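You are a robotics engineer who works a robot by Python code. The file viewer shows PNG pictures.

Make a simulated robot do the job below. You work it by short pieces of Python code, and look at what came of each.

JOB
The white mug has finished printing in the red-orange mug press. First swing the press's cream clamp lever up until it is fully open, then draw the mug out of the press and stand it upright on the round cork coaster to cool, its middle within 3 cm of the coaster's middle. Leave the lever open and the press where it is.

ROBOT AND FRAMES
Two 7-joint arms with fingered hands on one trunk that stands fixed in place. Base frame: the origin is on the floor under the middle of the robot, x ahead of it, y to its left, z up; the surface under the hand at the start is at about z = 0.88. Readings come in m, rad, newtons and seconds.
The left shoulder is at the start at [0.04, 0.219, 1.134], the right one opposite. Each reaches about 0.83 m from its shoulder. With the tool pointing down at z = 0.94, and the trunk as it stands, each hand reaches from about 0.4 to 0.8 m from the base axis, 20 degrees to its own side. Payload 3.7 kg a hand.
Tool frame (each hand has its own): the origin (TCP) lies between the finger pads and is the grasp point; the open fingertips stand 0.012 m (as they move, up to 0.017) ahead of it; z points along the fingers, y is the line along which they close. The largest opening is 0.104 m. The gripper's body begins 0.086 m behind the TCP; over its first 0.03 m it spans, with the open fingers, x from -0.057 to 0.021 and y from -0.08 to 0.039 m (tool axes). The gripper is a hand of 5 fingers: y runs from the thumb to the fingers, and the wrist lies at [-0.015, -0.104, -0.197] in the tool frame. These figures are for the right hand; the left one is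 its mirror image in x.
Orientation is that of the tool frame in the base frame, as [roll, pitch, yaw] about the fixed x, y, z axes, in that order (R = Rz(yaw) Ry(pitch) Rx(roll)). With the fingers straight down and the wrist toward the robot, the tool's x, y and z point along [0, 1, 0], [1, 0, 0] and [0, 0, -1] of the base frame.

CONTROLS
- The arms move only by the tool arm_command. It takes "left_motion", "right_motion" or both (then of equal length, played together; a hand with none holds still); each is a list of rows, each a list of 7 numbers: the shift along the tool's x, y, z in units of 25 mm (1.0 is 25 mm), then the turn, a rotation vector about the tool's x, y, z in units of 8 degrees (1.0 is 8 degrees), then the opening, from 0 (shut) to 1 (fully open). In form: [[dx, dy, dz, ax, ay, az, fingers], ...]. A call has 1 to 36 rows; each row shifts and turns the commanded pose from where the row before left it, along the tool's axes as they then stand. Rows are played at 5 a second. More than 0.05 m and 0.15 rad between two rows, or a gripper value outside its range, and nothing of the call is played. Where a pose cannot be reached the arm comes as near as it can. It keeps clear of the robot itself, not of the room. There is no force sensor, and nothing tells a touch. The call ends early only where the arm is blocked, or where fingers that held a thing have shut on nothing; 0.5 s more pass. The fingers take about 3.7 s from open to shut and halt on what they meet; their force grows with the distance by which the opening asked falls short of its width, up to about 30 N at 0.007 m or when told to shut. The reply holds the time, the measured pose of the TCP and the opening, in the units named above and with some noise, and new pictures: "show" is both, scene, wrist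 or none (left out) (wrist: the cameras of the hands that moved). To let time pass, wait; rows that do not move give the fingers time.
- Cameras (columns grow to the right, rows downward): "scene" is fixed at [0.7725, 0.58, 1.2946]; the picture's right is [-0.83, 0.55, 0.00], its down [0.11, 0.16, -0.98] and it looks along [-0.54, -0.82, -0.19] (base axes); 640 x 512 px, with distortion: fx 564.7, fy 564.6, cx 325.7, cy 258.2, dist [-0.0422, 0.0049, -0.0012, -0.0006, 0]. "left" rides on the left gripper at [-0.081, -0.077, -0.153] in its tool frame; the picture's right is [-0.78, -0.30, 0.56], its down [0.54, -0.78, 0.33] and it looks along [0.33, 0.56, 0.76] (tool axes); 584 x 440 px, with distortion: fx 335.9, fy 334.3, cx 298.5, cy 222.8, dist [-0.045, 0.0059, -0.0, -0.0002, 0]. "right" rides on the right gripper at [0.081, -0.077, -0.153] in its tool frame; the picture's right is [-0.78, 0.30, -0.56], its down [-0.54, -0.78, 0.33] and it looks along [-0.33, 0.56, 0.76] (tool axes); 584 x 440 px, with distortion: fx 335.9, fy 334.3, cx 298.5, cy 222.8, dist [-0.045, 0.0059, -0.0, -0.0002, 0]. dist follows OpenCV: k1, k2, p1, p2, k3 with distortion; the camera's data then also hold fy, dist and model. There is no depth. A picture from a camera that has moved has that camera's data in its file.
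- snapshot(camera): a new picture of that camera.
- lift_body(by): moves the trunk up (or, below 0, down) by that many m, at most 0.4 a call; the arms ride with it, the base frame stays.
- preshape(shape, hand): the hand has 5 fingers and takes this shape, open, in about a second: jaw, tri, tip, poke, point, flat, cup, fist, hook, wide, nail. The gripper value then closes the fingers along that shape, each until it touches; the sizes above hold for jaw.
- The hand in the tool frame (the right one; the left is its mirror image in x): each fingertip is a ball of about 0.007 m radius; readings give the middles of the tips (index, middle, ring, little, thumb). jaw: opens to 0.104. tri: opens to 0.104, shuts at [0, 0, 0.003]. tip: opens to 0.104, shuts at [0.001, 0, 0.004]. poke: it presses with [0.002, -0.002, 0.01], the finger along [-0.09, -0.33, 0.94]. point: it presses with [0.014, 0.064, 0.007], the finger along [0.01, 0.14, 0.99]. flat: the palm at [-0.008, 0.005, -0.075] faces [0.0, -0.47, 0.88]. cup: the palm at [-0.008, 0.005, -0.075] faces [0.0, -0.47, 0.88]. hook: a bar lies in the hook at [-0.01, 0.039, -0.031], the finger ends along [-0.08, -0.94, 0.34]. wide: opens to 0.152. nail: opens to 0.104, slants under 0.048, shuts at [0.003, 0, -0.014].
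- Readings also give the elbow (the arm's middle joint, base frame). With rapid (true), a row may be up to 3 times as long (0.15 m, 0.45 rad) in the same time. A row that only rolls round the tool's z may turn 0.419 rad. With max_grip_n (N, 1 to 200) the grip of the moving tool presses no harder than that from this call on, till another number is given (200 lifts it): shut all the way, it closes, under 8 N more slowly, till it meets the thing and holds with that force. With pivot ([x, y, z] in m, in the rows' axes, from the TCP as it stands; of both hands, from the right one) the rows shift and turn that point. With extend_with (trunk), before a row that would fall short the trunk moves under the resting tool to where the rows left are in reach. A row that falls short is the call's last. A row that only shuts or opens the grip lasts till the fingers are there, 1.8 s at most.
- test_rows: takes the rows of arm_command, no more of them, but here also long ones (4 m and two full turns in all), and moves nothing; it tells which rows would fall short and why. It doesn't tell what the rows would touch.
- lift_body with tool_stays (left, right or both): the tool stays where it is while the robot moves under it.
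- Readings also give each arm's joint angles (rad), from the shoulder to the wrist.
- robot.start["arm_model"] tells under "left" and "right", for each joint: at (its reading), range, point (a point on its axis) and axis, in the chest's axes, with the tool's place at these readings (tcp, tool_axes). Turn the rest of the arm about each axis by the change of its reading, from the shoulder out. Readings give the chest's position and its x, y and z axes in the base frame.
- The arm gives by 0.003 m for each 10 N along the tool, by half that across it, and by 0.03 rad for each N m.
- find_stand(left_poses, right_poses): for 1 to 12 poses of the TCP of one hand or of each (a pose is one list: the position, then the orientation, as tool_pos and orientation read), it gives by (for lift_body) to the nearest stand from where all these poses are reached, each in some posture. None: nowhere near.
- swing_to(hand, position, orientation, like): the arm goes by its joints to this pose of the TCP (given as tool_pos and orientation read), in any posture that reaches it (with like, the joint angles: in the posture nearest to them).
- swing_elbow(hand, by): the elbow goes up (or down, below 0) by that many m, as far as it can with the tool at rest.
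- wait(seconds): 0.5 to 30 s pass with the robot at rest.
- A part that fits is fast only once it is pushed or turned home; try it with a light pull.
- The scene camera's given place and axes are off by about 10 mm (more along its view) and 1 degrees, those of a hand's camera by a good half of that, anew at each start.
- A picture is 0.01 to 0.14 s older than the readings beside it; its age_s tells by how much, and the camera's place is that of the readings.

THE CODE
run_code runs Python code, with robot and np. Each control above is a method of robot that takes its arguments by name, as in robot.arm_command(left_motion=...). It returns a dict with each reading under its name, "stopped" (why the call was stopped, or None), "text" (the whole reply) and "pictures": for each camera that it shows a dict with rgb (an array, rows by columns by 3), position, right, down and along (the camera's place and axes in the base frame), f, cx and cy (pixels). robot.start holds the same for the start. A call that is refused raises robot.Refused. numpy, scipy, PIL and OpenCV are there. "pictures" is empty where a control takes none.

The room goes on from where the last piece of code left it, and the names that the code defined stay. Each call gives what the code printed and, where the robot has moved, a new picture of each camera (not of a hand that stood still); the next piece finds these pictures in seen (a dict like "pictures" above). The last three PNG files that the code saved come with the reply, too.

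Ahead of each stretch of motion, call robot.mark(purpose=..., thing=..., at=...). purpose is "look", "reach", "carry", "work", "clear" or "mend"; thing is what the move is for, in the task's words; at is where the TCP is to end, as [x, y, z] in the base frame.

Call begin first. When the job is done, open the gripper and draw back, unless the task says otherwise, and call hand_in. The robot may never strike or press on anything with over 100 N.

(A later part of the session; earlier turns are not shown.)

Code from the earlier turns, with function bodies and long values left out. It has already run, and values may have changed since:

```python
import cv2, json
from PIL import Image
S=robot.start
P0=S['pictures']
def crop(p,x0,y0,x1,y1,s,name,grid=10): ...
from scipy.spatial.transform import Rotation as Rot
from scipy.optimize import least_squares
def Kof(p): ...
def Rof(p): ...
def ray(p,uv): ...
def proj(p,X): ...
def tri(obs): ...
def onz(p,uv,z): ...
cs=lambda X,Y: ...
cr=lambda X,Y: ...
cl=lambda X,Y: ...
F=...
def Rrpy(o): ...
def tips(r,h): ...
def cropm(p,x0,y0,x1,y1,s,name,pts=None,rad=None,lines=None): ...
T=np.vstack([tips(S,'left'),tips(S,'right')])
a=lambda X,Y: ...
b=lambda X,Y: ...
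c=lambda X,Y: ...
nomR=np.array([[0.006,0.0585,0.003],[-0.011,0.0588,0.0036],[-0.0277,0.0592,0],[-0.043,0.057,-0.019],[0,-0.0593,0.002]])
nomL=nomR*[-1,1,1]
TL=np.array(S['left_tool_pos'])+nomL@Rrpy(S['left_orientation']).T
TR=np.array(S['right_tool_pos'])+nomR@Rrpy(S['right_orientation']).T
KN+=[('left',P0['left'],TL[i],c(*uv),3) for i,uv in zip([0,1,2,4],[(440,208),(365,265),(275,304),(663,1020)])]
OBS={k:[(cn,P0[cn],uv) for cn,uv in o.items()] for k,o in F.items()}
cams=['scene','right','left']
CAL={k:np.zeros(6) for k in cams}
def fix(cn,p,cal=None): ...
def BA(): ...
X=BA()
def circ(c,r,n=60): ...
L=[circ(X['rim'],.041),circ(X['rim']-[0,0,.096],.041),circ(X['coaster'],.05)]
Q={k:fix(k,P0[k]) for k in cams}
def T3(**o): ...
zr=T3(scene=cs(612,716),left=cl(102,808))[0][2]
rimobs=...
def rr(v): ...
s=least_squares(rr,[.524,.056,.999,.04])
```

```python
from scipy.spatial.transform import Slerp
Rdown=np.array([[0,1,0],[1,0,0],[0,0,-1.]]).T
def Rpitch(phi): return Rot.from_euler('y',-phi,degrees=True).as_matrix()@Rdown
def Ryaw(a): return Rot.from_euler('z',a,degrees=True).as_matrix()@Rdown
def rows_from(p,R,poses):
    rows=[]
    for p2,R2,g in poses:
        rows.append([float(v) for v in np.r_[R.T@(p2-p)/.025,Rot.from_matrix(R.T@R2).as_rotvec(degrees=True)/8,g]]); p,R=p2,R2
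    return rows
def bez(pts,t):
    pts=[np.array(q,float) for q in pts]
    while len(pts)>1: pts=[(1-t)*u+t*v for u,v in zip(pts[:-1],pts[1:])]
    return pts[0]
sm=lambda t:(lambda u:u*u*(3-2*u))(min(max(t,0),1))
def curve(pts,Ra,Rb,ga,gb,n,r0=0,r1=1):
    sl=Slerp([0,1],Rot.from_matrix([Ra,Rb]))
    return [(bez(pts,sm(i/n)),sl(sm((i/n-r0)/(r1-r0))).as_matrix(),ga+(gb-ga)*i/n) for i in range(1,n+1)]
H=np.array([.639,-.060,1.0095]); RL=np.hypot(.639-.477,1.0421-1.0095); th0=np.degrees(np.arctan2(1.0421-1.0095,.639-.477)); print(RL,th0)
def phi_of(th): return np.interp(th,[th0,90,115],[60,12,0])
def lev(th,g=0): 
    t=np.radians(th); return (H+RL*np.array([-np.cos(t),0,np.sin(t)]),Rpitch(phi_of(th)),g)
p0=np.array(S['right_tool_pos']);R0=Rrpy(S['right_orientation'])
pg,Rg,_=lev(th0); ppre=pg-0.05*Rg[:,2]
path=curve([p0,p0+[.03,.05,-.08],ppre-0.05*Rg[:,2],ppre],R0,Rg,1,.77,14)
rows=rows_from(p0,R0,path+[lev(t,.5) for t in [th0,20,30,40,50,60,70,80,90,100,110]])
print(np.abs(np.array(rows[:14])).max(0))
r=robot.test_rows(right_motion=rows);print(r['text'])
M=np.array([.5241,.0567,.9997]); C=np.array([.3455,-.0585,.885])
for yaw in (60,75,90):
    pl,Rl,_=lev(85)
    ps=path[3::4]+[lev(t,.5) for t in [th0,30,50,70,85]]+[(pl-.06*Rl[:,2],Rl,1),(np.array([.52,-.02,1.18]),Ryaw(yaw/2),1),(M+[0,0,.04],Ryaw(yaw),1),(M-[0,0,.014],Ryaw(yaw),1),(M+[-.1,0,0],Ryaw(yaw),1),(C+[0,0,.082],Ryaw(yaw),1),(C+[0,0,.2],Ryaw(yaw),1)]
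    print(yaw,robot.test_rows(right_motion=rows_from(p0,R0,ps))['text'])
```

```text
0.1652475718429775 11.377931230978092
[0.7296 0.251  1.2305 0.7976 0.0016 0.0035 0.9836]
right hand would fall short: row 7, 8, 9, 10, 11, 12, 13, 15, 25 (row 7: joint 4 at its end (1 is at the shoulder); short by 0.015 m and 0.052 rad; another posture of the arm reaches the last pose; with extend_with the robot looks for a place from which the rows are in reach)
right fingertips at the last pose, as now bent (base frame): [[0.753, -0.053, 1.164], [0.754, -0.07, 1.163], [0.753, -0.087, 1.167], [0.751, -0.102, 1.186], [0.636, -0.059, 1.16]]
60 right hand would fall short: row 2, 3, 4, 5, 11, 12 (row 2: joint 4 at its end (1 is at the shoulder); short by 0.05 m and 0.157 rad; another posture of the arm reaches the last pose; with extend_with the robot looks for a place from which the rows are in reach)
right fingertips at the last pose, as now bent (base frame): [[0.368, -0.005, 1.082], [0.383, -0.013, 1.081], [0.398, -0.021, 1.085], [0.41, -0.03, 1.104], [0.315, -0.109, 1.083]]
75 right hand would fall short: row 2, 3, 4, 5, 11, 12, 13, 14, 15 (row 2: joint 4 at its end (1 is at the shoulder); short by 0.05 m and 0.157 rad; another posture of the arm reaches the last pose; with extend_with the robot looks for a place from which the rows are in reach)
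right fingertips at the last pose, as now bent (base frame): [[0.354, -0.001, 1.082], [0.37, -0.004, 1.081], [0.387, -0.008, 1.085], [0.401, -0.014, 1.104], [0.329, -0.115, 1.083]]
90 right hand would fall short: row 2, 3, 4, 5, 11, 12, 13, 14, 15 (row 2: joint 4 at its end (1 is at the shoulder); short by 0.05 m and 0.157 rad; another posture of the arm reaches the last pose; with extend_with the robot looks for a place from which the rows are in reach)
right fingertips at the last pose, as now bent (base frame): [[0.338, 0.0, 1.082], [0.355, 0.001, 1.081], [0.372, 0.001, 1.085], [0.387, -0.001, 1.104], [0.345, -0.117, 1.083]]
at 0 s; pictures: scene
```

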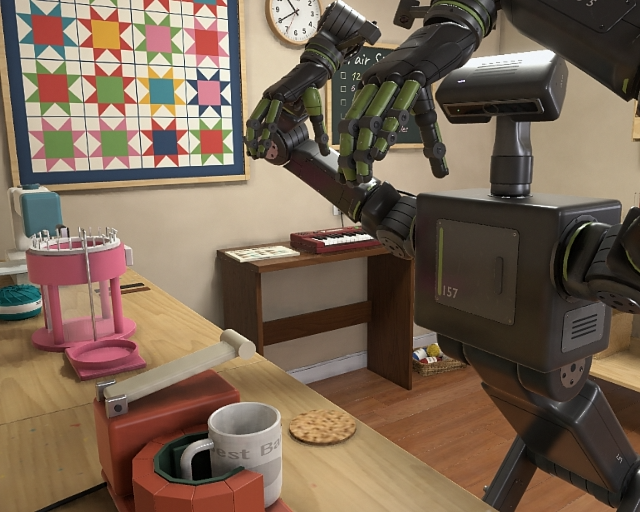

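```python
AM=S['arm_model']; CH=np.array(S['chest position'])
def fk(h,q,ch=CH):
    m=AM[h]; R=np.eye(3); t=np.zeros(3); pts=[]
    for i in range(7):
        pt=np.array(m['point'][i]); ax=np.array(m['axis'][i]); pts.append(R@pt+t+ch)
        Ri=Rot.from_rotvec(ax/np.linalg.norm(ax)*(q[i]-m['at'][i])).as_matrix()
        t=t+R@(pt-Ri@pt); R=R@Ri
    return R@np.array(m['tcp'])+t+ch,R@np.array(m['tool_axes']).T,np.array(pts)
def ik(h,p,R,q0,ch=CH):
    lo,hi=np.array(AM[h]['range']).T
    def f(q):
        a,b,_=fk(h,q,ch); return np.r_[(a-p)*100,Rot.from_matrix(b.T@R).as_rotvec()*20,(q-q0)*.1,((q-(lo+hi)/2)/((hi-lo)/2))**5*.1]
    s=least_squares(f,np.clip(q0,lo+.051,hi-.051),bounds=(lo+.05,hi-.05)); return s.x,np.linalg.norm(s.fun[:6])/100
def show(h,ps,q=None,ch=CH):
    q=np.array(AM[h]['at']) if q is None else q
    for p,R,g in ps:
        q,e=ik(h,p,R,q,ch); P=fk(h,q,ch)[2]
        print(np.round(p,3),np.round(q,2),'err %.3f'%e,'elb',np.round(P[3],2),'wr',np.round(P[5],2),'d %.3f'%np.linalg.norm(P[5]-P[1]))
    return q
for h in ('right','left'):
    print(h); show(h,[(ppre+[0,0,.1],Rpitch(30),1),(ppre,Rg,1)]+[lev(t) for t in [th0,30,50,70,90,100,110]])
for h,yaws in (('right',(45,60,75)),('left',(-45,-60,-75,-90))):
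    for yaw in yaws:
        print(h,yaw); show(h,[(M+[0,0,.15],Ryaw(yaw/2),1),(M-[0,0,.014],Ryaw(yaw),1),(M+[-.1,0,0],Ryaw(yaw),1),(C+[0,0,.082],Ryaw(yaw),1)])
```

```text
right
[ 0.434 -0.06   1.167] [ 2.19  0.55 -1.56  2.28 -2.1   1.66 -1.44] err 0.000 elb [ 0.27 -0.37  1.3 ] wr [ 0.24 -0.07  1.29] d 0.293
[ 0.434 -0.06   1.067] [ 2.35 -0.14 -2.44  2.46 -2.59  1.96 -0.32] err 0.008 elb [ 0.27 -0.16  1.34] wr [ 0.22 -0.07  1.07] d 0.242
[ 0.477 -0.06   1.042] [ 2.21 -0.02 -2.52  2.35 -2.81  1.91 -0.44] err 0.000 elb [ 0.3  -0.2   1.31] wr [ 0.25 -0.07  1.05] d 0.272
[ 0.496 -0.06   1.092] [ 2.38  0.25 -2.31  2.33 -2.66  1.52 -0.76] err 0.000 elb [ 0.26 -0.28  1.35] wr [ 0.28 -0.07  1.14] d 0.280
[ 0.533 -0.06   1.136] [ 2.38  0.43 -2.11  2.09 -2.35  1.23 -1.21] err 0.000 elb [ 0.25 -0.33  1.34] wr [ 0.33 -0.07  1.23] d 0.341
[ 0.582 -0.06   1.165] [ 2.29  0.42 -1.95  1.72 -2.01  1.13 -1.68] err 0.000 elb [ 0.27 -0.33  1.32] wr [ 0.41 -0.07  1.3 ] d 0.429
[ 0.639 -0.06   1.175] [ 2.14  0.29 -1.81  1.22 -1.73  1.18 -2.15] err 0.000 elb [ 0.3  -0.29  1.3 ] wr [ 0.5  -0.07  1.35] d 0.524
[ 0.668 -0.06   1.172] [ 2.07  0.17 -1.75  0.91 -1.65  1.22 -2.36] err 0.000 elb [ 0.32 -0.25  1.28] wr [ 0.54 -0.08  1.35] d 0.565
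[ 0.696 -0.06   1.165] [ 1.98 -0.04 -1.69  0.42 -1.59  1.28 -2.67] err 0.000 elb [ 0.33 -0.19  1.26] wr [ 0.58 -0.08  1.36] d 0.605
left
[ 0.434 -0.06   1.167] [ 2.21  0.13 -1.58  1.99  1.06 -1.7   1.82] err 0.000 elb [0.29 0.24 1.32] wr [ 0.24 -0.05  1.29] d 0.368
[ 0.434 -0.06   1.067] [ 2.25 -0.29 -2.17  2.17  0.67 -1.96  2.59] err 0.000 elb [0.28 0.11 1.31] wr [ 0.21 -0.05  1.08] d 0.321
[ 0.477 -0.06   1.042] [ 2.09 -0.22 -2.24  2.05  0.47 -1.92  2.48] err 0.000 elb [0.31 0.14 1.27] wr [ 0.25 -0.05  1.05] d 0.351
[ 0.496 -0.06   1.092] [ 2.19 -0.02 -2.04  2.03  0.62 -1.66  2.22] err 0.000 elb [0.3  0.2  1.31] wr [ 0.28 -0.05  1.14] d 0.357
[ 0.533 -0.06   1.136] [ 2.2   0.11 -1.88  1.82  0.84 -1.43  1.87] err 0.000 elb [0.3  0.23 1.32] wr [ 0.33 -0.05  1.23] d 0.406
[ 0.582 -0.06   1.165] [ 2.14  0.1  -1.75  1.45  1.09 -1.31  1.47] err 0.000 elb [0.31 0.23 1.3 ] wr [ 0.41 -0.05  1.3 ] d 0.483
[ 0.639 -0.06   1.175] [ 2.03 -0.06 -1.64  0.88  1.29 -1.3   1.  ] err 0.000 elb [0.32 0.18 1.27] wr [ 0.5  -0.05  1.35] d 0.569
[ 0.668 -0.06   1.172] [ 1.99 -0.27 -1.57  0.37  1.35 -1.29  0.67] err 0.000 elb [0.31 0.11 1.26] wr [ 0.54 -0.04  1.35] d 0.607
[ 0.696 -0.06   1.165] [ 1.95 -0.35 -1.55  0.15  1.39 -1.23  0.53] err 0.022 elb [0.31 0.09 1.24] wr [ 0.56 -0.03  1.34] d 0.611
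right 45
[0.524 0.057 1.15 ] [ 2.    0.19 -1.48  1.36 -1.66  1.38 -2.31] err 0.000 elb [ 0.32 -0.26  1.27] wr [0.43 0.   1.35] d 0.500
[0.524 0.057 0.986] [ 1.71  0.31 -1.6   1.54 -1.75  1.01 -2.61] err 0.000 elb [ 0.34 -0.3   1.18] wr [ 0.46 -0.03  1.18] d 0.466
[0.424 0.057 1.   ] [ 1.78  0.39 -1.59  1.94 -1.85  1.1  -2.26] err 0.000 elb [ 0.33 -0.32  1.2 ] wr [ 0.36 -0.03  1.2 ] d 0.380
[ 0.346 -0.058  0.967] [ 1.75  0.81 -1.63  2.41 -1.94  1.1  -2.2 ] err 0.000 elb [ 0.27 -0.44  1.17] wr [ 0.28 -0.14  1.16] d 0.257
right 60
[0.524 0.057 1.15 ] [ 1.97  0.21 -1.45  1.35 -1.62  1.34 -2.46] err 0.000 elb [ 0.33 -0.26  1.26] wr [ 0.44 -0.01  1.35] d 0.501
[0.524 0.057 0.986] [ 1.71  0.32 -1.61  1.5  -1.57  0.94 -2.95] err 0.008 elb [ 0.34 -0.3   1.18] wr [ 0.48 -0.04  1.18] d 0.475
[0.424 0.057 1.   ] [ 1.79  0.42 -1.61  1.87 -1.66  0.97 -2.65] err 0.000 elb [ 0.33 -0.33  1.2 ] wr [ 0.38 -0.04  1.2 ] d 0.394
[ 0.346 -0.058  0.967] [ 1.77  0.86 -1.67  2.34 -1.75  0.94 -2.61] err 0.000 elb [ 0.26 -0.45  1.18] wr [ 0.31 -0.16  1.16] d 0.276
right 75
[0.524 0.057 1.15 ] [ 1.94  0.22 -1.41  1.33 -1.58  1.32 -2.61] err 0.000 elb [ 0.33 -0.27  1.25] wr [ 0.45 -0.02  1.35] d 0.504
[0.524 0.057 0.986] [ 1.82  0.34 -1.77  1.62 -1.57  0.77 -2.95] err 0.049 elb [ 0.34 -0.31  1.21] wr [ 0.45 -0.04  1.17] d 0.451
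[0.424 0.057 1.   ] [ 1.69  0.42 -1.51  1.83 -1.57  1.01 -2.95] err 0.012 elb [ 0.33 -0.33  1.17] wr [ 0.4  -0.05  1.2 ] d 0.403
[ 0.346 -0.058  0.967] [ 1.78  0.85 -1.68  2.28 -1.57  0.89 -2.95] err 0.009 elb [ 0.26 -0.44  1.18] wr [ 0.32 -0.16  1.16] d 0.292
left -45
[0.524 0.057 1.15 ] [ 1.92  0.49 -1.37  1.57  1.46 -1.45  0.72] err 0.000 elb [0.31 0.35 1.24] wr [0.43 0.11 1.35] d 0.461
[0.524 0.057 0.986] [ 1.59  0.62 -1.44  1.71  1.4  -1.09  0.34] err 0.000 elb [0.31 0.39 1.14] wr [0.46 0.14 1.18] d 0.432
[0.424 0.057 1.   ] [ 1.63  0.75 -1.42  2.11  1.34 -1.18  0.63] err 0.000 elb [0.28 0.42 1.15] wr [0.36 0.14 1.2 ] d 0.337
[ 0.346 -0.058  0.967] [ 1.61  0.36 -1.49  2.2   1.08 -1.32  1.12] err 0.000 elb [0.34 0.31 1.15] wr [0.28 0.03 1.16] d 0.312
left -60
[0.524 0.057 1.15 ] [ 1.89  0.51 -1.33  1.54  1.51 -1.42  0.56] err 0.000 elb [0.31 0.36 1.23] wr [0.44 0.12 1.35] d 0.465
[0.524 0.057 0.986] [ 1.52  0.61 -1.35  1.61  1.58 -1.12 -0.06] err 0.000 elb [0.31 0.38 1.13] wr [0.48 0.15 1.18] d 0.453
[0.424 0.057 1.   ] [ 1.55  0.76 -1.33  2.03  1.51 -1.15  0.25] err 0.000 elb [0.28 0.42 1.13] wr [0.38 0.15 1.2 ] d 0.357
[ 0.346 -0.058  0.967] [ 1.52  0.41 -1.41  2.16  1.18 -1.22  0.75] err 0.000 elb [0.34 0.33 1.12] wr [0.31 0.04 1.16] d 0.323
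left -75
[0.524 0.057 1.15 ] [ 1.86  0.51 -1.29  1.51  1.56 -1.4   0.4 ] err 0.000 elb [0.31 0.36 1.22] wr [0.45 0.13 1.35] d 0.471
[0.524 0.057 0.986] [ 1.47  0.55 -1.25  1.48  1.72 -1.23 -0.43] err 0.000 elb [0.32 0.37 1.11] wr [0.51 0.16 1.18] d 0.478
[0.424 0.057 1.   ] [ 1.47  0.73 -1.24  1.92  1.67 -1.2  -0.12] err 0.000 elb [0.29 0.42 1.12] wr [0.41 0.16 1.2 ] d 0.382
[ 0.346 -0.058  0.967] [ 1.45  0.43 -1.34  2.09  1.35 -1.18  0.36] err 0.000 elb [0.33 0.33 1.1 ] wr [0.33 0.05 1.16] d 0.342
left -90
[0.524 0.057 1.15 ] [ 1.83  0.51 -1.25  1.47  1.61 -1.4   0.24] err 0.000 elb [0.31 0.36 1.21] wr [0.46 0.14 1.35] d 0.479
[0.524 0.057 0.986] [ 1.44  0.48 -1.19  1.33  1.82 -1.38 -0.75] err 0.000 elb [0.33 0.35 1.1 ] wr [0.54 0.16 1.18] d 0.506
[0.424 0.057 1.   ] [ 1.43  0.67 -1.18  1.81  1.81 -1.31 -0.45] err 0.000 elb [0.3  0.4  1.11] wr [0.44 0.16 1.2 ] d 0.409
[ 0.346 -0.058  0.967] [ 1.4   0.41 -1.29  1.99  1.53 -1.18 -0.02] err 0.000 elb [0.33 0.33 1.09] wr [0.36 0.05 1.16] d 0.366
at 0 s; pictures: none, as the robot has not moved
```

```python
def phi_of(th): return np.interp(th,[th0,90,115],[50,12,4])
def lev(th,g=0): 
    t=np.radians(th); R=Rpitch(phi_of(th)); return (H+RL*np.array([-np.cos(t),0,np.sin(t)])-.002*R[:,2],R,g)
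pg,Rg,_=lev(th0); ppre=pg+[-.012,0,.035]
path=curve([p0,p0+[.08,.06,-.02],ppre+[-.02,0,.08],ppre],R0,Rg,1,.77,14)
rows=rows_from(p0,R0,path+[lev(t,.5) for t in [th0,20,30,40,50,60,70,80,90,100,110]])
print(np.abs(np.array(rows[:14])).max(0))
r=robot.test_rows(right_motion=rows);print(r['text']); print({k:v for k,v in r.items() if k not in('text','pictures')})
ok='fall short' not in r['text']
for yaw in (40,45,50):
    pl,Rl,_=lev(85)
    ps=path[1::3]+[lev(t,.5) for t in [th0,30,50,70,85]]+[(pl-.05*Rl[:,2],Rl,1),(np.array([.52,.02,1.15]),Ryaw(yaw/2),1),(M+[0,0,.04],Ryaw(yaw),1),(M-[0,0,.014],Ryaw(yaw),1),(M+[-.1,0,0],Ryaw(yaw),1),(C+[0,0,.082],Ryaw(yaw),1),(C+[0,0,.2],Ryaw(yaw),1)]
    print(yaw,robot.test_rows(right_motion=rows_from(p0,R0,ps))['text'])
if ok:
    robot.mark(purpose='reach',thing='cream clamp lever',at=pg.tolist())
    r=robot.preshape(shape='tri',hand='right'); print(r['text'])
```

```text
[0.729  0.653  1.216  0.6646 0.0019 0.0033 0.9836]
every row is in reach
right fingertips at the last pose, as now bent (base frame): [[0.752, -0.053, 1.169], [0.753, -0.07, 1.168], [0.753, -0.087, 1.172], [0.749, -0.102, 1.191], [0.636, -0.059, 1.159]]
{'stopped': None, 'every row is in reach': '', 'right fingertips at the last pose, as now bent (base frame)': [[0.752, -0.053, 1.169], [0.753, -0.07, 1.168], [0.753, -0.087, 1.172], [0.749, -0.102, 1.191], [0.636, -0.059, 1.159]]}
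40 every row is in reach
right fingertips at the last pose, as now bent (base frame): [[0.385, -0.016, 1.081], [0.397, -0.029, 1.08], [0.408, -0.042, 1.084], [0.416, -0.054, 1.103], [0.299, -0.096, 1.082]]
45 every row is in reach
right fingertips at the last pose, as now bent (base frame): [[0.381, -0.013, 1.081], [0.394, -0.024, 1.08], [0.406, -0.036, 1.084], [0.415, -0.048, 1.103], [0.303, -0.1, 1.082]]
50 every row is in reach
right fingertips at the last pose, as now bent (base frame): [[0.377, -0.01, 1.081], [0.391, -0.02, 1.08], [0.404, -0.031, 1.084], [0.414, -0.042, 1.103], [0.307, -0.104, 1.082]]
clock: 0.9
left_tool_pos: [0.3965, 0.1578, 1.2687]
left_orientation: [-3.14, 0.001, 1.571]
left_opening: 0.1035
left_shape: jaw
left_fingertips: [[-0.0063, 0.0576, 0.003], [0.0117, 0.0585, 0.0032], [0.0279, 0.0588, 0.0003], [0.0431, 0.0572, -0.0194], [-0.0006, -0.0591, 0.0018]]
left_joint angles: [2.239, 0.691, -1.222, 1.763, 1.663, -1.923, 1.091]
left_elbow: [0.2392, 0.4048, 1.2951]
right_tool_pos: [0.304, -0.195, 1.283]
right_orientation: [-3.141, -0.004, 1.568]
right_opening: 0.1022
right_shape: tri
right_fingertips: [[0.0088, 0.0577, 0.0036], [-0.0089, 0.0593, 0.0045], [-0.025, -0.0073, -0.0502], [-0.0369, -0.0094, -0.0564], [0.0001, -0.0592, 0.0029]]
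right_joint angles: [2.414, 0.85, -1.187, 1.925, -1.237, 2.011, -1.962]
right_elbow: [0.1818, -0.4467, 1.3058]
trunk travel left (down, up): [-0.371, 0.1]
chest position: [0.0003, -0.0001, 1.1336]
chest axes: [[1.0, 0.0, -0.001], [0.0, 1.0, 0.0002], [0.001, -0.0002, 1.0]]
at 1 s; pictures: scene
```

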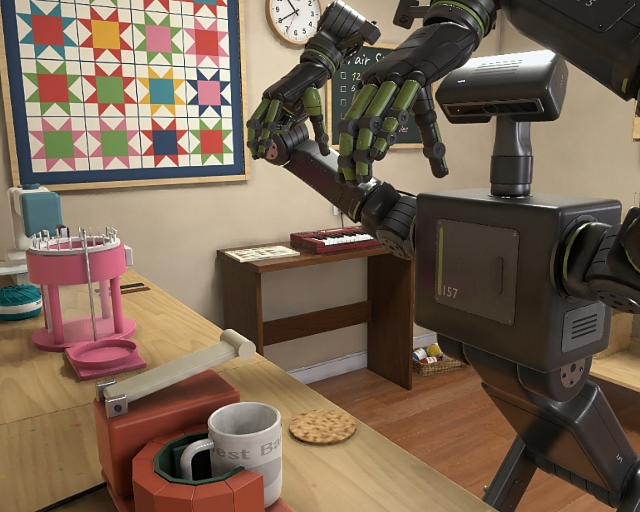

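```python
cur=[np.array([.304,-.195,1.284]),Rrpy([np.pi,-.004,1.568]),1.0]
LOG=[]
def go(poses,show='both',**kw):
    rows=rows_from(cur[0],cur[1],poses)
    r=robot.arm_command(right_motion=rows,**({'show':show} if show else {}),**kw)
    cur[:]=poses[-1]
    p=np.array(r['right_tool_pos']);R=Rrpy(r['right_orientation'])
    print('t',r['clock'],'stop',r['stopped'],'pos',p,'err',p-cur[0],'rot',np.round(Rot.from_matrix(R@cur[1].T).as_rotvec(degrees=True),2),'open',r['right_opening'],'\n tips',[r['right_fingertips'][i] for i in (0,1,4)],'q',r['right_joint angles'])
    if r['stopped']: print(r['text'])
    LOG.append(r); return r
robot.mark(purpose='reach',thing='cream clamp lever',at=pg.tolist())
r=go(curve([cur[0],cur[0]+[.08,.06,-.02],ppre+[-.02,0,.08],ppre],cur[1],Rg,1,.77,14))
def barlines(th):
    t=np.radians(th); c=H+RL*np.array([-np.cos(t),0,np.sin(t)]); u=np.linspace(0,2*np.pi,40)
    return [np.c_[c[0]+.011*np.cos(u),np.full(40,y),c[2]+.011*np.sin(u)] for y in (-.0286,-.0886)]
cropm(fix('scene',r['pictures']['scene']),170,220,400,400,5,'a.png',tips(r,'right'),.007,barlines(th0))
cropm(fix('right',r['pictures']['right']),120,140,420,440,3,'b.png',tips(r,'right'),.007,barlines(th0))
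```

```text
t 4.8 stop None pos [ 0.4632 -0.0586  1.0778] err [-0.0003  0.0014 -0.0006] rot [-0.    0.06  0.24] open 0.0788 
 tips [[0.0079, 0.0471, 0.0042], [-0.009, 0.0464, 0.0037], [-0.0003, -0.0478, 0.0036]] q [2.136, 0.353, -2.114, 2.438, -2.777, 1.803, -0.937]
at 5 s; pictures: scene, right, a.png, b.png
```

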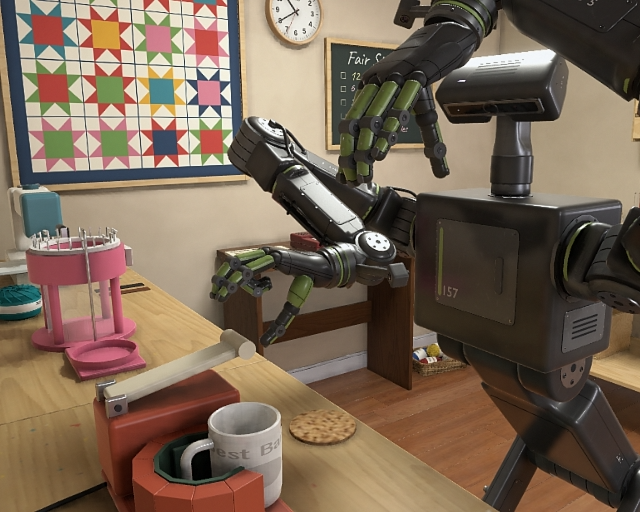

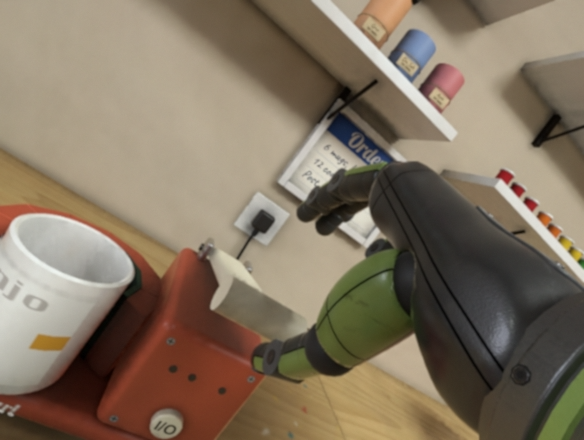

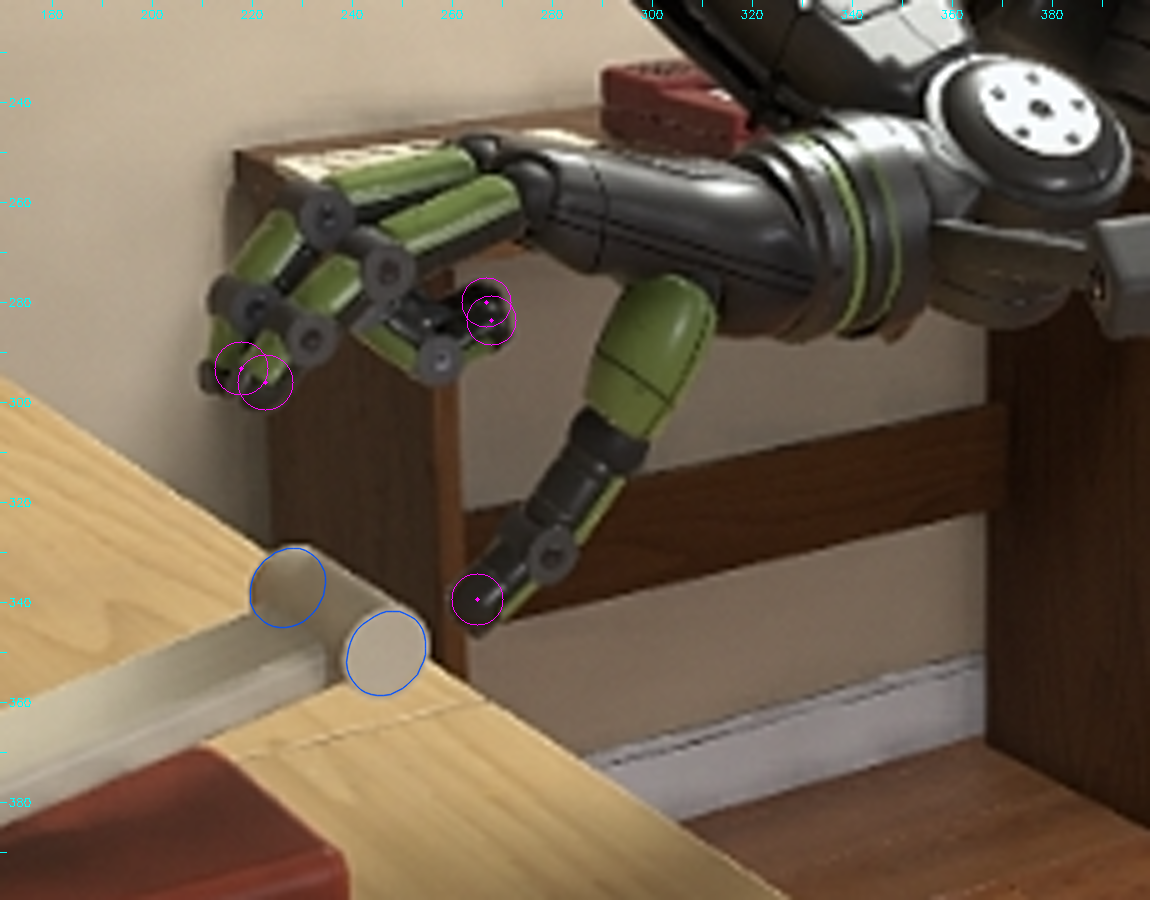

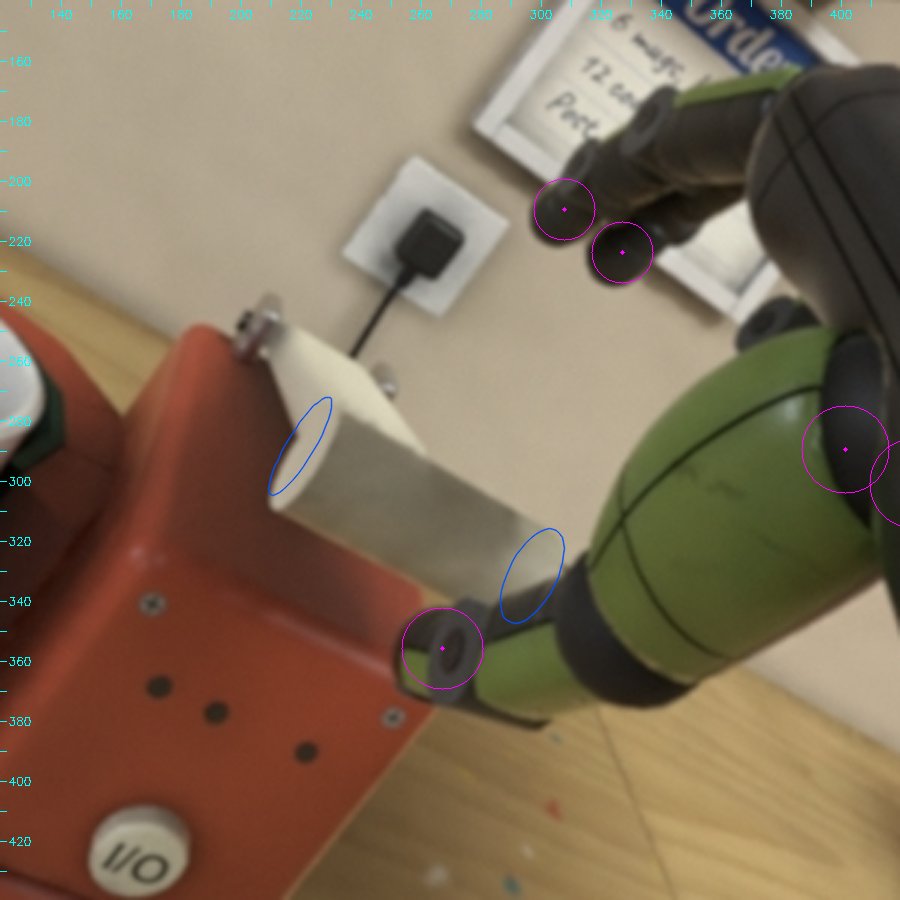

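```python
P1=r['pictures']; r1=r
d=lambda X,Y:(120+X/3-.5,140+Y/3-.5); e=lambda X,Y:(170+X/5-.5,220+Y/5-.5)
for k,uv in dict(barL=d(305,461),s3=d(152,603),led=d(159,687),dial=d(137,859),s1=(113.5,418.5),pin=d(243,326)).items(): OBS[k].append(('right',P1['right'],uv))
T1=tips(r1,'right')
KN+=[('scene',P1['scene'],T1[4],e(478,603),1),('scene',P1['scene'],T1[0],e(266,384),1),('scene',P1['scene'],T1[3],e(485,304),1)]
KN+=[('right',P1['right'],T1[0],d(561,215),1.5),('right',P1['right'],T1[1],d(617,256),1.5)]
X=BA()
Q={k:fix(k,P0[k]) for k in cams}
s=least_squares(rr,[.524,.056,.999,.04]);print(s.x)
M=s.x[:3].copy()
cropm(fix('right',P1['right']),0,190,300,440,4,'b.png',list(X.values()),None,[circ(M,.04),circ(M-[0,0,.095],.04)])
```

```text
scene [ 0.0083 -0.0013 -0.0038 -0.0043  0.0021  0.0088]
right [ 0.0014 -0.0003 -0.0122 -0.0144  0.002  -0.0152]
left [ 0.0062 -0.0019  0.005  -0.001   0.0075 -0.0013]
pin [ 0.6388 -0.0304  1.0075] [[0.0, 0.4], [0.4, 0.1], [0.2, -0.4]]
barL [ 0.4767 -0.0307  1.0409] [[0.1, 0.3], [0.5, -0.4], [-0.3, 0.8], [-0.1, -0.9]]
barR [ 0.4761 -0.0897  1.0417] [[-0.4, 0.2], [-0.3, 0.3]]
red [0.4324 0.0529 0.8793] [[-0.3, -0.2], [-0.2, 0.3], [-0.2, 0.1]]
coaster [ 0.3433 -0.0598  0.8839] [[0.3, 0.0], [0.3, -0.1]]
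rim [0.5227 0.0549 0.9976] [[0.3, -0.1], [0.9, 0.4], [-1.0, 0.1]]
dial [ 0.488  -0.0599  0.929 ] [[-0.1, -0.3], [-0.5, 0.1], [0.3, 0.3]]
baseFL [0.4969 0.131  0.8986] [[-0.0, 0.0], [-0.0, -0.0]]
houseFL [ 0.4977 -0.0183  0.9954] [[-0.2, -0.1], [0.0, 0.2]]
teal [ 0.6903 -0.1641  0.8793] [[0.1, 0.1], [-0.1, 0.1]]
s1 [ 0.4915 -0.0268  0.9165] [[-0.2, -0.1], [0.3, -0.5], [-0.1, 0.0]]
s2 [ 0.4924 -0.0928  0.9143] [[0.1, -0.1], [0.0, 0.1]]
s3 [ 0.4929 -0.0271  0.9873] [[-0.3, -0.2], [0.1, -0.3], [0.0, 0.1]]
led [ 0.4928 -0.04    0.9691] [[-0.2, -0.3], [0.2, -0.2], [-0.1, 0.1]]
cheekL [ 0.638  -0.0351  1.019 ] [[0.0, -0.0], [0.3, -0.0], [-0.0, 0.2]]
cheekR [ 0.6385 -0.085   1.0185] [[0.2, 0.2], [0.1, -0.2], [0.0, -0.2]]
houseBL [ 0.6483 -0.0177  0.9924] [[-0.4, -0.3], [0.1, 0.7]]
[[0.6, -0.1], [0.8, -0.8], [1.2, -0.3], [-0.4, 0.6], [-0.7, 0.6], [0.9, 1.1], [-0.1, 0.7], [-0.3, 1.1], [0.0, 2.5], [-0.0, 0.4], [0.2, 1.0], [-0.1, 1.1], [0.4, 2.5], [-1.0, -2.6], [-0.1, -0.7], [-0.1, -0.4], [0.2, -0.2], [0.2, -0.4], [0.4, 0.2]]
[0.5233 0.0551 0.9987 0.0402]
at 5 s; pictures: b.png
```

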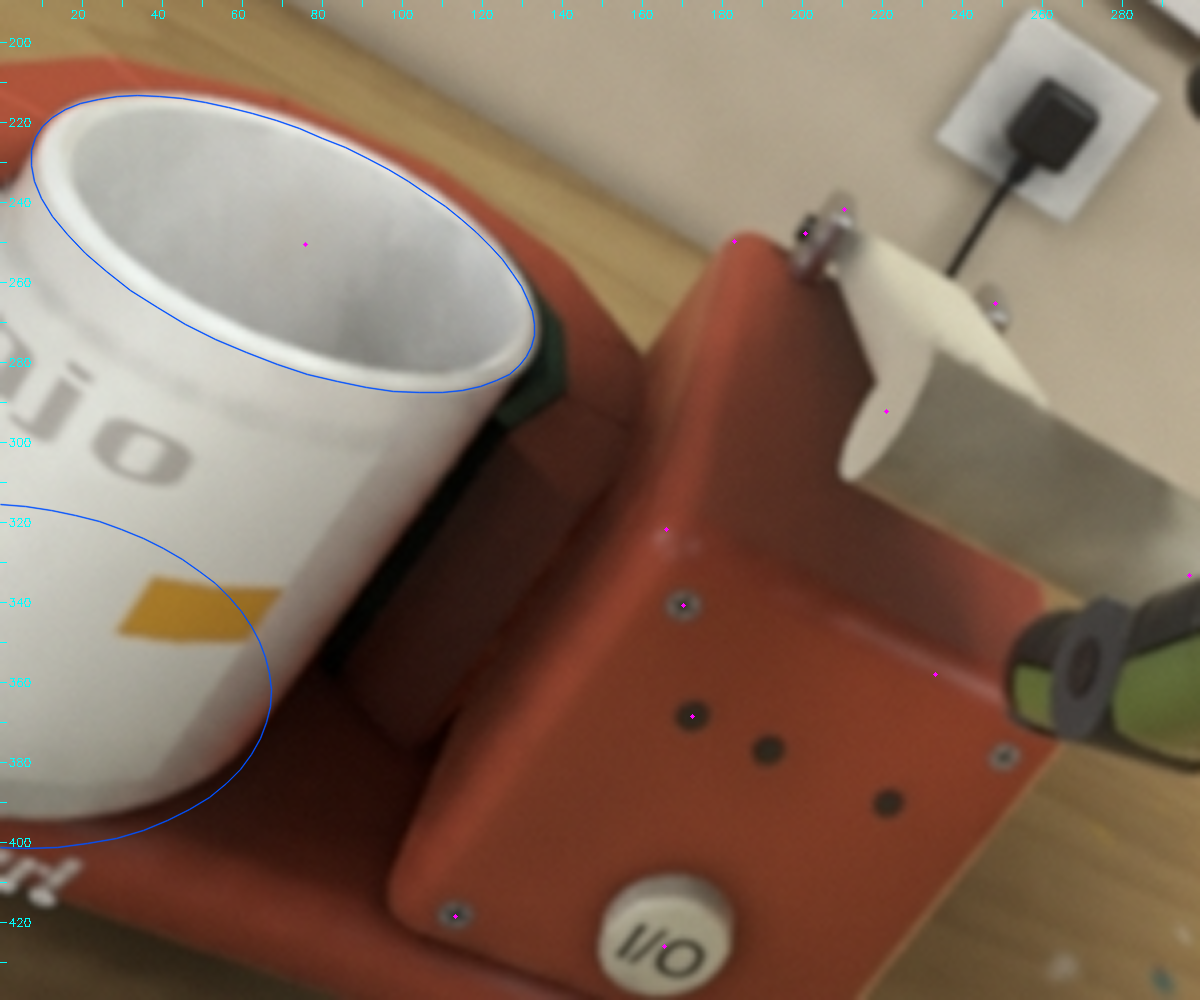

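```python
H=np.array([.6388,-.061,1.008]); RL=np.hypot(.6388-.4765,1.0412-1.008); th0=np.degrees(np.arctan2(1.0412-1.008,.6388-.4765)); print(RL,th0)
pg,Rg,_=lev(th0)
def barlines(th):
    t=np.radians(th); c=H+RL*np.array([-np.cos(t),0,np.sin(t)]); u=np.linspace(0,2*np.pi,40)
    return [np.c_[c[0]+.011*np.cos(u),np.full(40,y),c[2]+.011*np.sin(u)] for y in (-.0305,-.090)]
robot.mark(purpose='reach',thing='cream clamp lever',at=pg.tolist())
r=go(curve([cur[0],pg+[-.009,0,.009],pg],cur[1],Rg,.77,.47,6)+[(pg,Rg,0)],max_grip_n=20)
def lv(r,th,box=(90,200,340,440)):
    cropm(fix('scene',r['pictures']['scene']),*box,4,'a.png',list(tips(r,'right')[[0,1,4]])+[X['pin']],.007,barlines(th))
    if 'right' in r['pictures']: cropm(fix('right',r['pictures']['right']),120,140,420,440,3,'b.png',tips(r,'right')[[0,1,4]],.007,barlines(th))
lv(r,th0)
```

```text
0.16566088856456135 11.560900898781028
t 8.7 stop None pos [ 0.4752 -0.0603  1.0424] err [ 0.0002  0.0007 -0.0001] rot [-0.06  0.35  0.24] open 0.0192 
 tips [[0.0088, 0.0138, 0.0025], [-0.0093, 0.0148, 0.0029], [-0.0003, -0.018, 0.0026]] q [2.086, 0.3, -2.234, 2.395, -2.861, 1.801, -0.846]
at 9 s; pictures: scene, right, a.png, b.png
```

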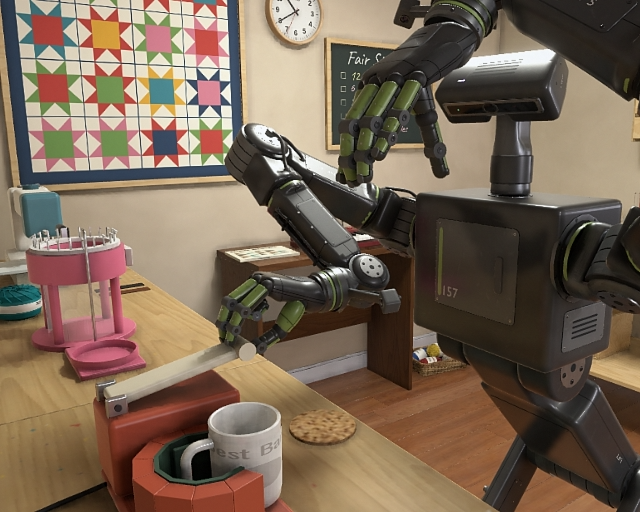

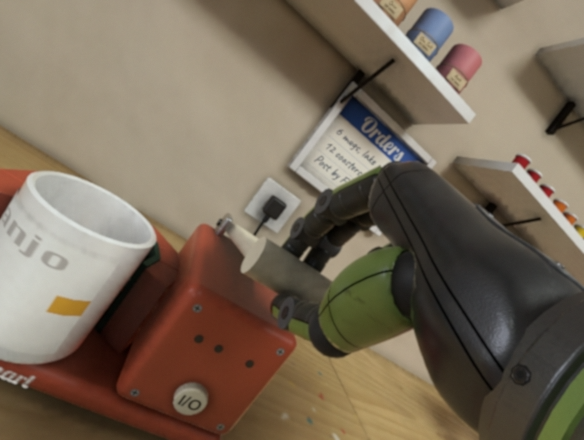

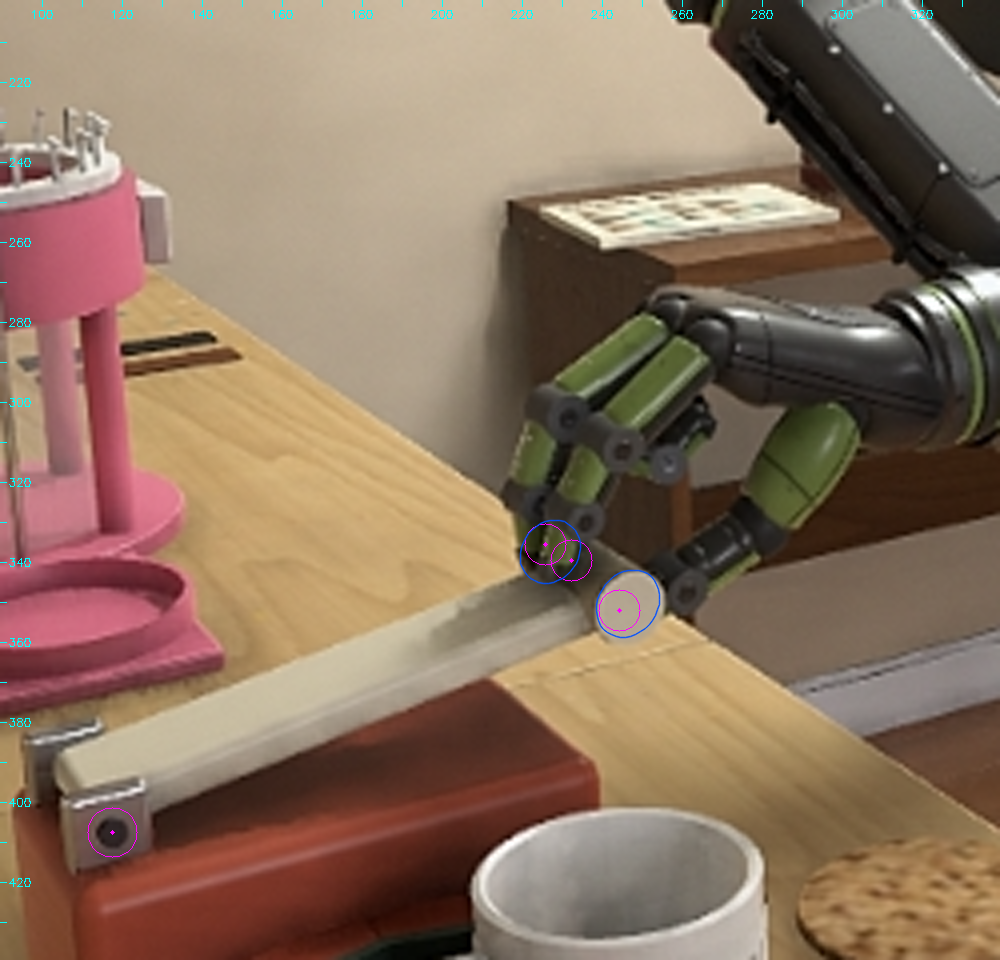

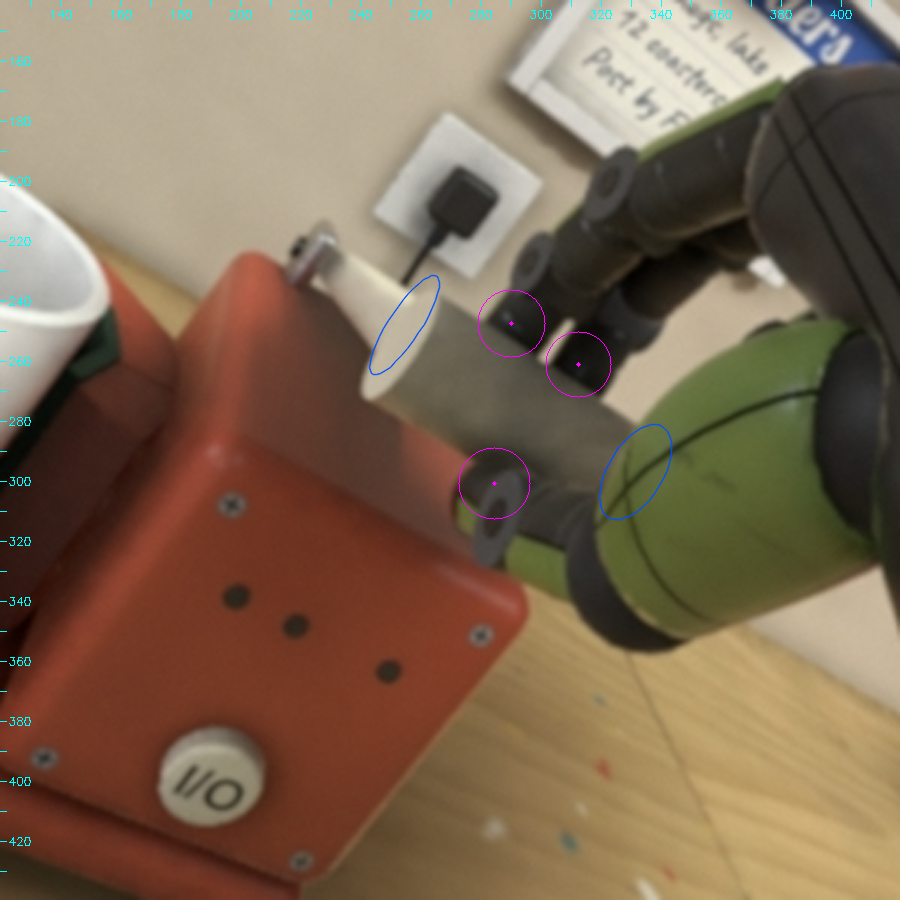

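```python
G0=cv2.cvtColor(P0['scene']['rgb'],cv2.COLOR_RGB2GRAY)
def shift(r):
    G=cv2.cvtColor(r['pictures']['scene']['rgb'],cv2.COLOR_RGB2GRAY); out=[]
    for (x0,y0,x1,y1) in [(104,403,126,432),(140,470,200,505),(235,470,275,508)]:
        m=cv2.matchTemplate(G[y0-12:min(y1+12,512),x0-12:x1+12],G0[y0:y1,x0:x1],cv2.TM_CCOEFF_NORMED)
        j,i=np.unravel_index(m.argmax(),m.shape)
        f=lambda a,b,c:.5*(a-c)/(a-2*b+c)
        dx=f(*m[j,i-1:i+2]) if 0<i<m.shape[1]-1 else 0; dy=f(*m[j-1:j+2,i]) if 0<j<m.shape[0]-1 else 0
        out.append([i-12+dx,j-12+dy,m.max()])
    return np.round(np.array(out),2)
def arc(a,b,n): return [lev(a+(b-a)*sm(i/n)) for i in range(1,n+1)]
print(shift(r).tolist())
robot.mark(purpose='work',thing='cream clamp lever',at=lev(54)[0].tolist())
r=go(arc(th0,54,14)); th=54
print(shift(r).tolist()); lv(r,th)
```

```text
[[-0.05, -0.16, 0.96], [0.01, -0.03, 0.99], [0.01, -0.03, 1.0]]
t 12.0 stop None pos [ 0.5378 -0.0609  1.1476] err [-0.0026  0.0001  0.0038] rot [-0.17  0.41  0.18] open 0.0187 
 tips [[0.0082, 0.0149, 0.0035], [-0.0096, 0.0147, 0.0036], [0.0, -0.0164, 0.0013]] q [2.332, 0.476, -1.972, 1.991, -2.162, 1.223, -1.45]
[[-0.05, 0.07, 0.98], [-0.01, 0.02, 0.96], [0.01, 0.0, 1.0]]
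at 12 s; pictures: scene, right, a.png, b.png
```

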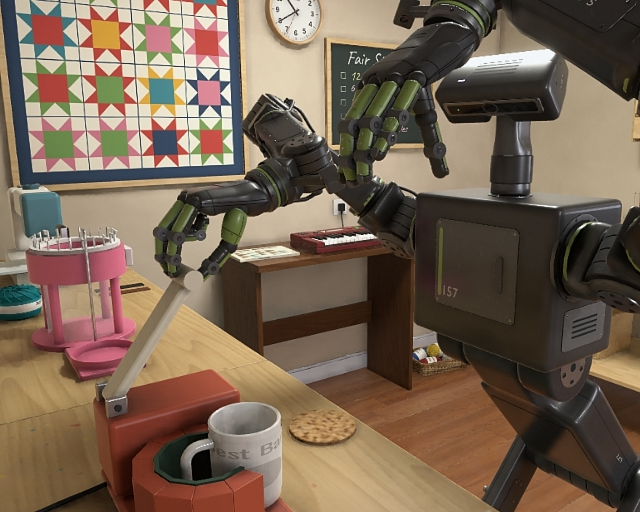

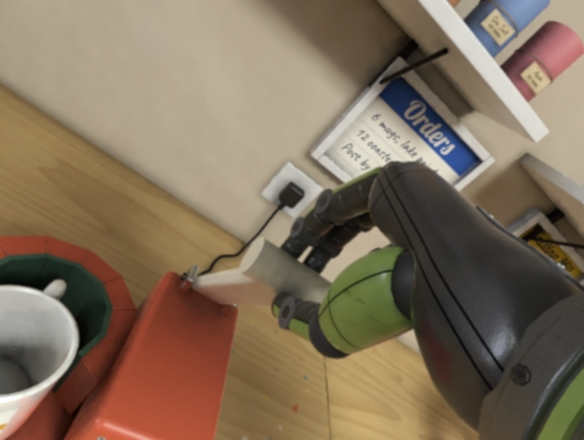

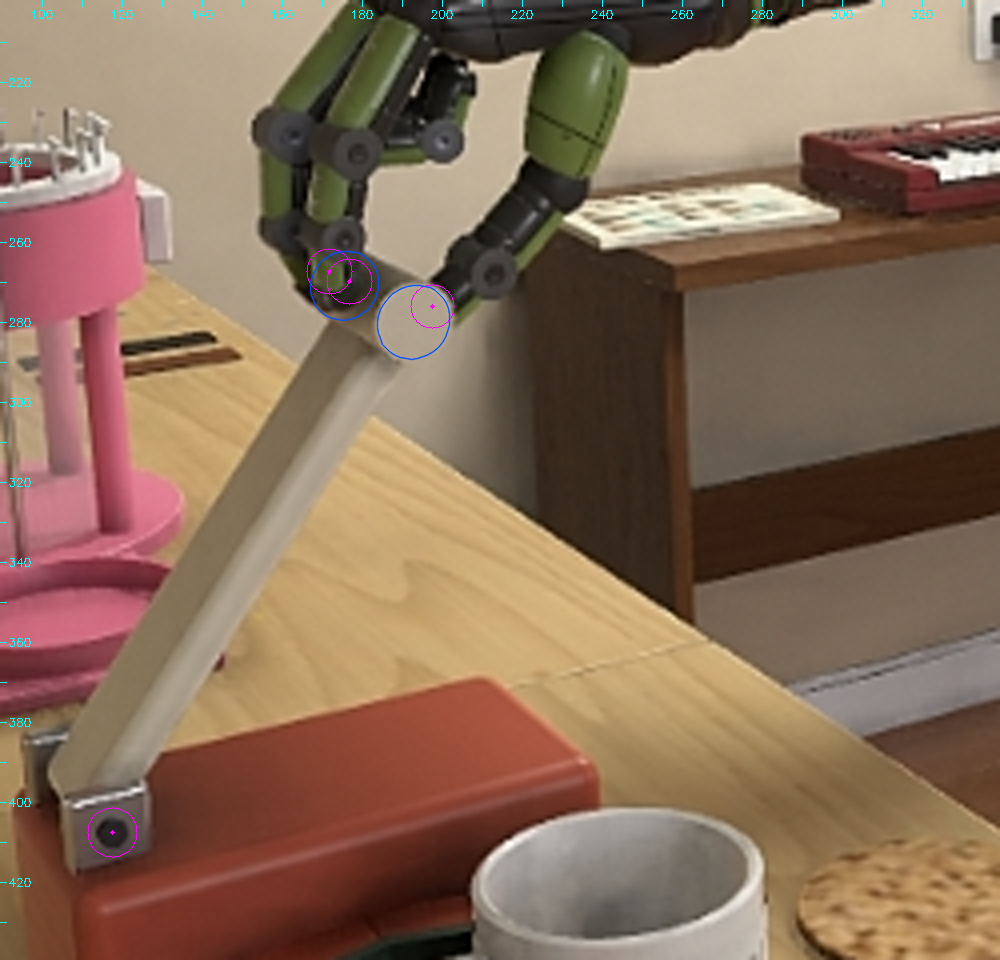

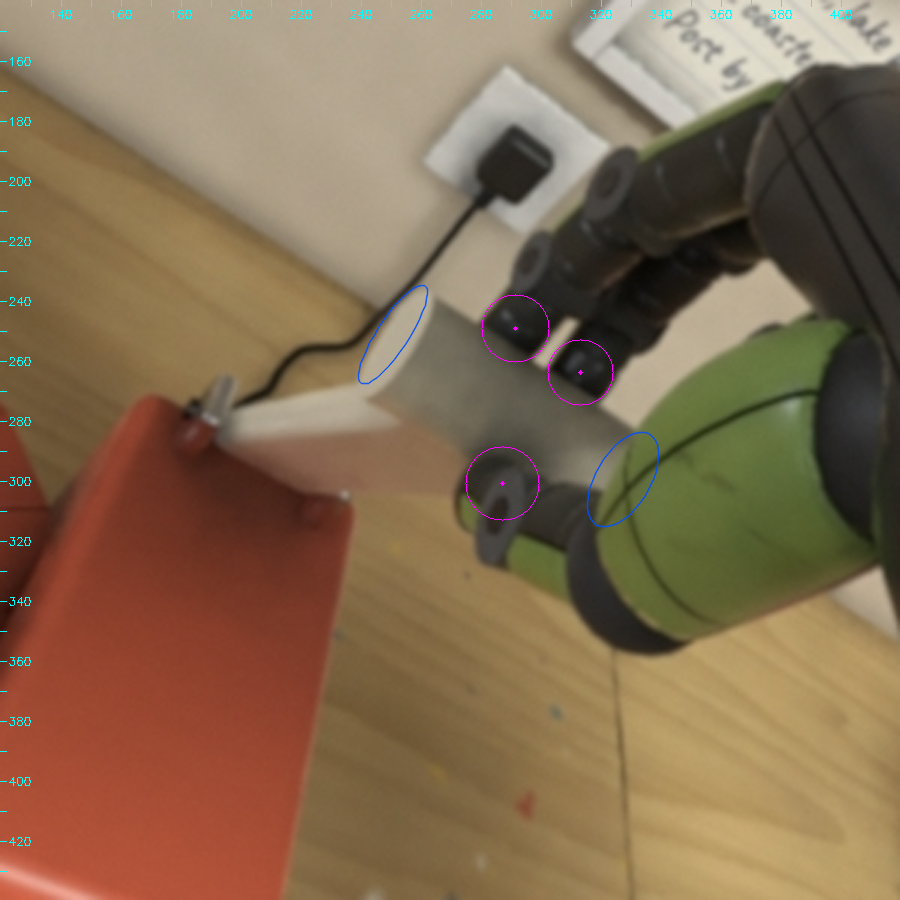

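```python
DR=.003
def lev2(th,g=0):
    p,R,g=lev(th,g); t=np.radians(th); return (p+DR*np.array([-np.cos(t),0,np.sin(t)]),R,g)
W0=cv2.cvtColor(r['pictures']['right']['rgb'],cv2.COLOR_RGB2GRAY)
def inhand(r):
    G=cv2.cvtColor(r['pictures']['right']['rgb'],cv2.COLOR_RGB2GRAY); x0,y0,x1,y1=244,240,274,276
    m=cv2.matchTemplate(G[y0-15:y1+15,x0-15:x1+15],W0[y0:y1,x0:x1],cv2.TM_CCOEFF_NORMED); j,i=np.unravel_index(m.argmax(),m.shape); return np.array([i-15,j-15,m.max()])
def check(r,th):
    t=np.radians(th); e=np.array(r['right_tool_pos'])-cur[0]; tan=e@[np.sin(t),0,np.cos(t)]; rad=e@[-np.cos(t),0,np.sin(t)]
    s=shift(r); ih=inhand(r); print(' th',th,'tan %.4f rad %.4f'%(tan,rad),s.tolist(),ih)
    return bool(r['stopped']) or tan<-.0018 or np.abs(s[1:,:2]).max()>.5 or np.abs(ih[:2]).max()>3 or abs(rad)>.005
robot.mark(purpose='work',thing='cream clamp lever',at=lev2(84)[0].tolist())
while th<84:
    r=go([lev2(th+2.5),lev2(th+5)]); th+=5
    if check(r,th): break
lv(r,th,(70,190,320,450))
```

```text
t 12.8 stop None pos [ 0.5481 -0.0595  1.1567] err [-0.0029  0.0015  0.0023] rot [-0.29  0.34  0.24] open 0.0183 
 tips [[0.0074, 0.0123, 0.003], [-0.0103, 0.0105, 0.0012], [0.0, -0.0201, 0.0029]] q [2.332, 0.466, -1.957, 1.906, -2.079, 1.192, -1.545]
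 th 59 tan -0.0013 rad 0.0035 [[-0.75, 0.22, 0.94], [-0.41, 0.08, 0.96], [-0.47, -0.45, 0.98]] [-4.      6.      0.9446]
at 13 s; pictures: scene, right, a.png, b.png
```

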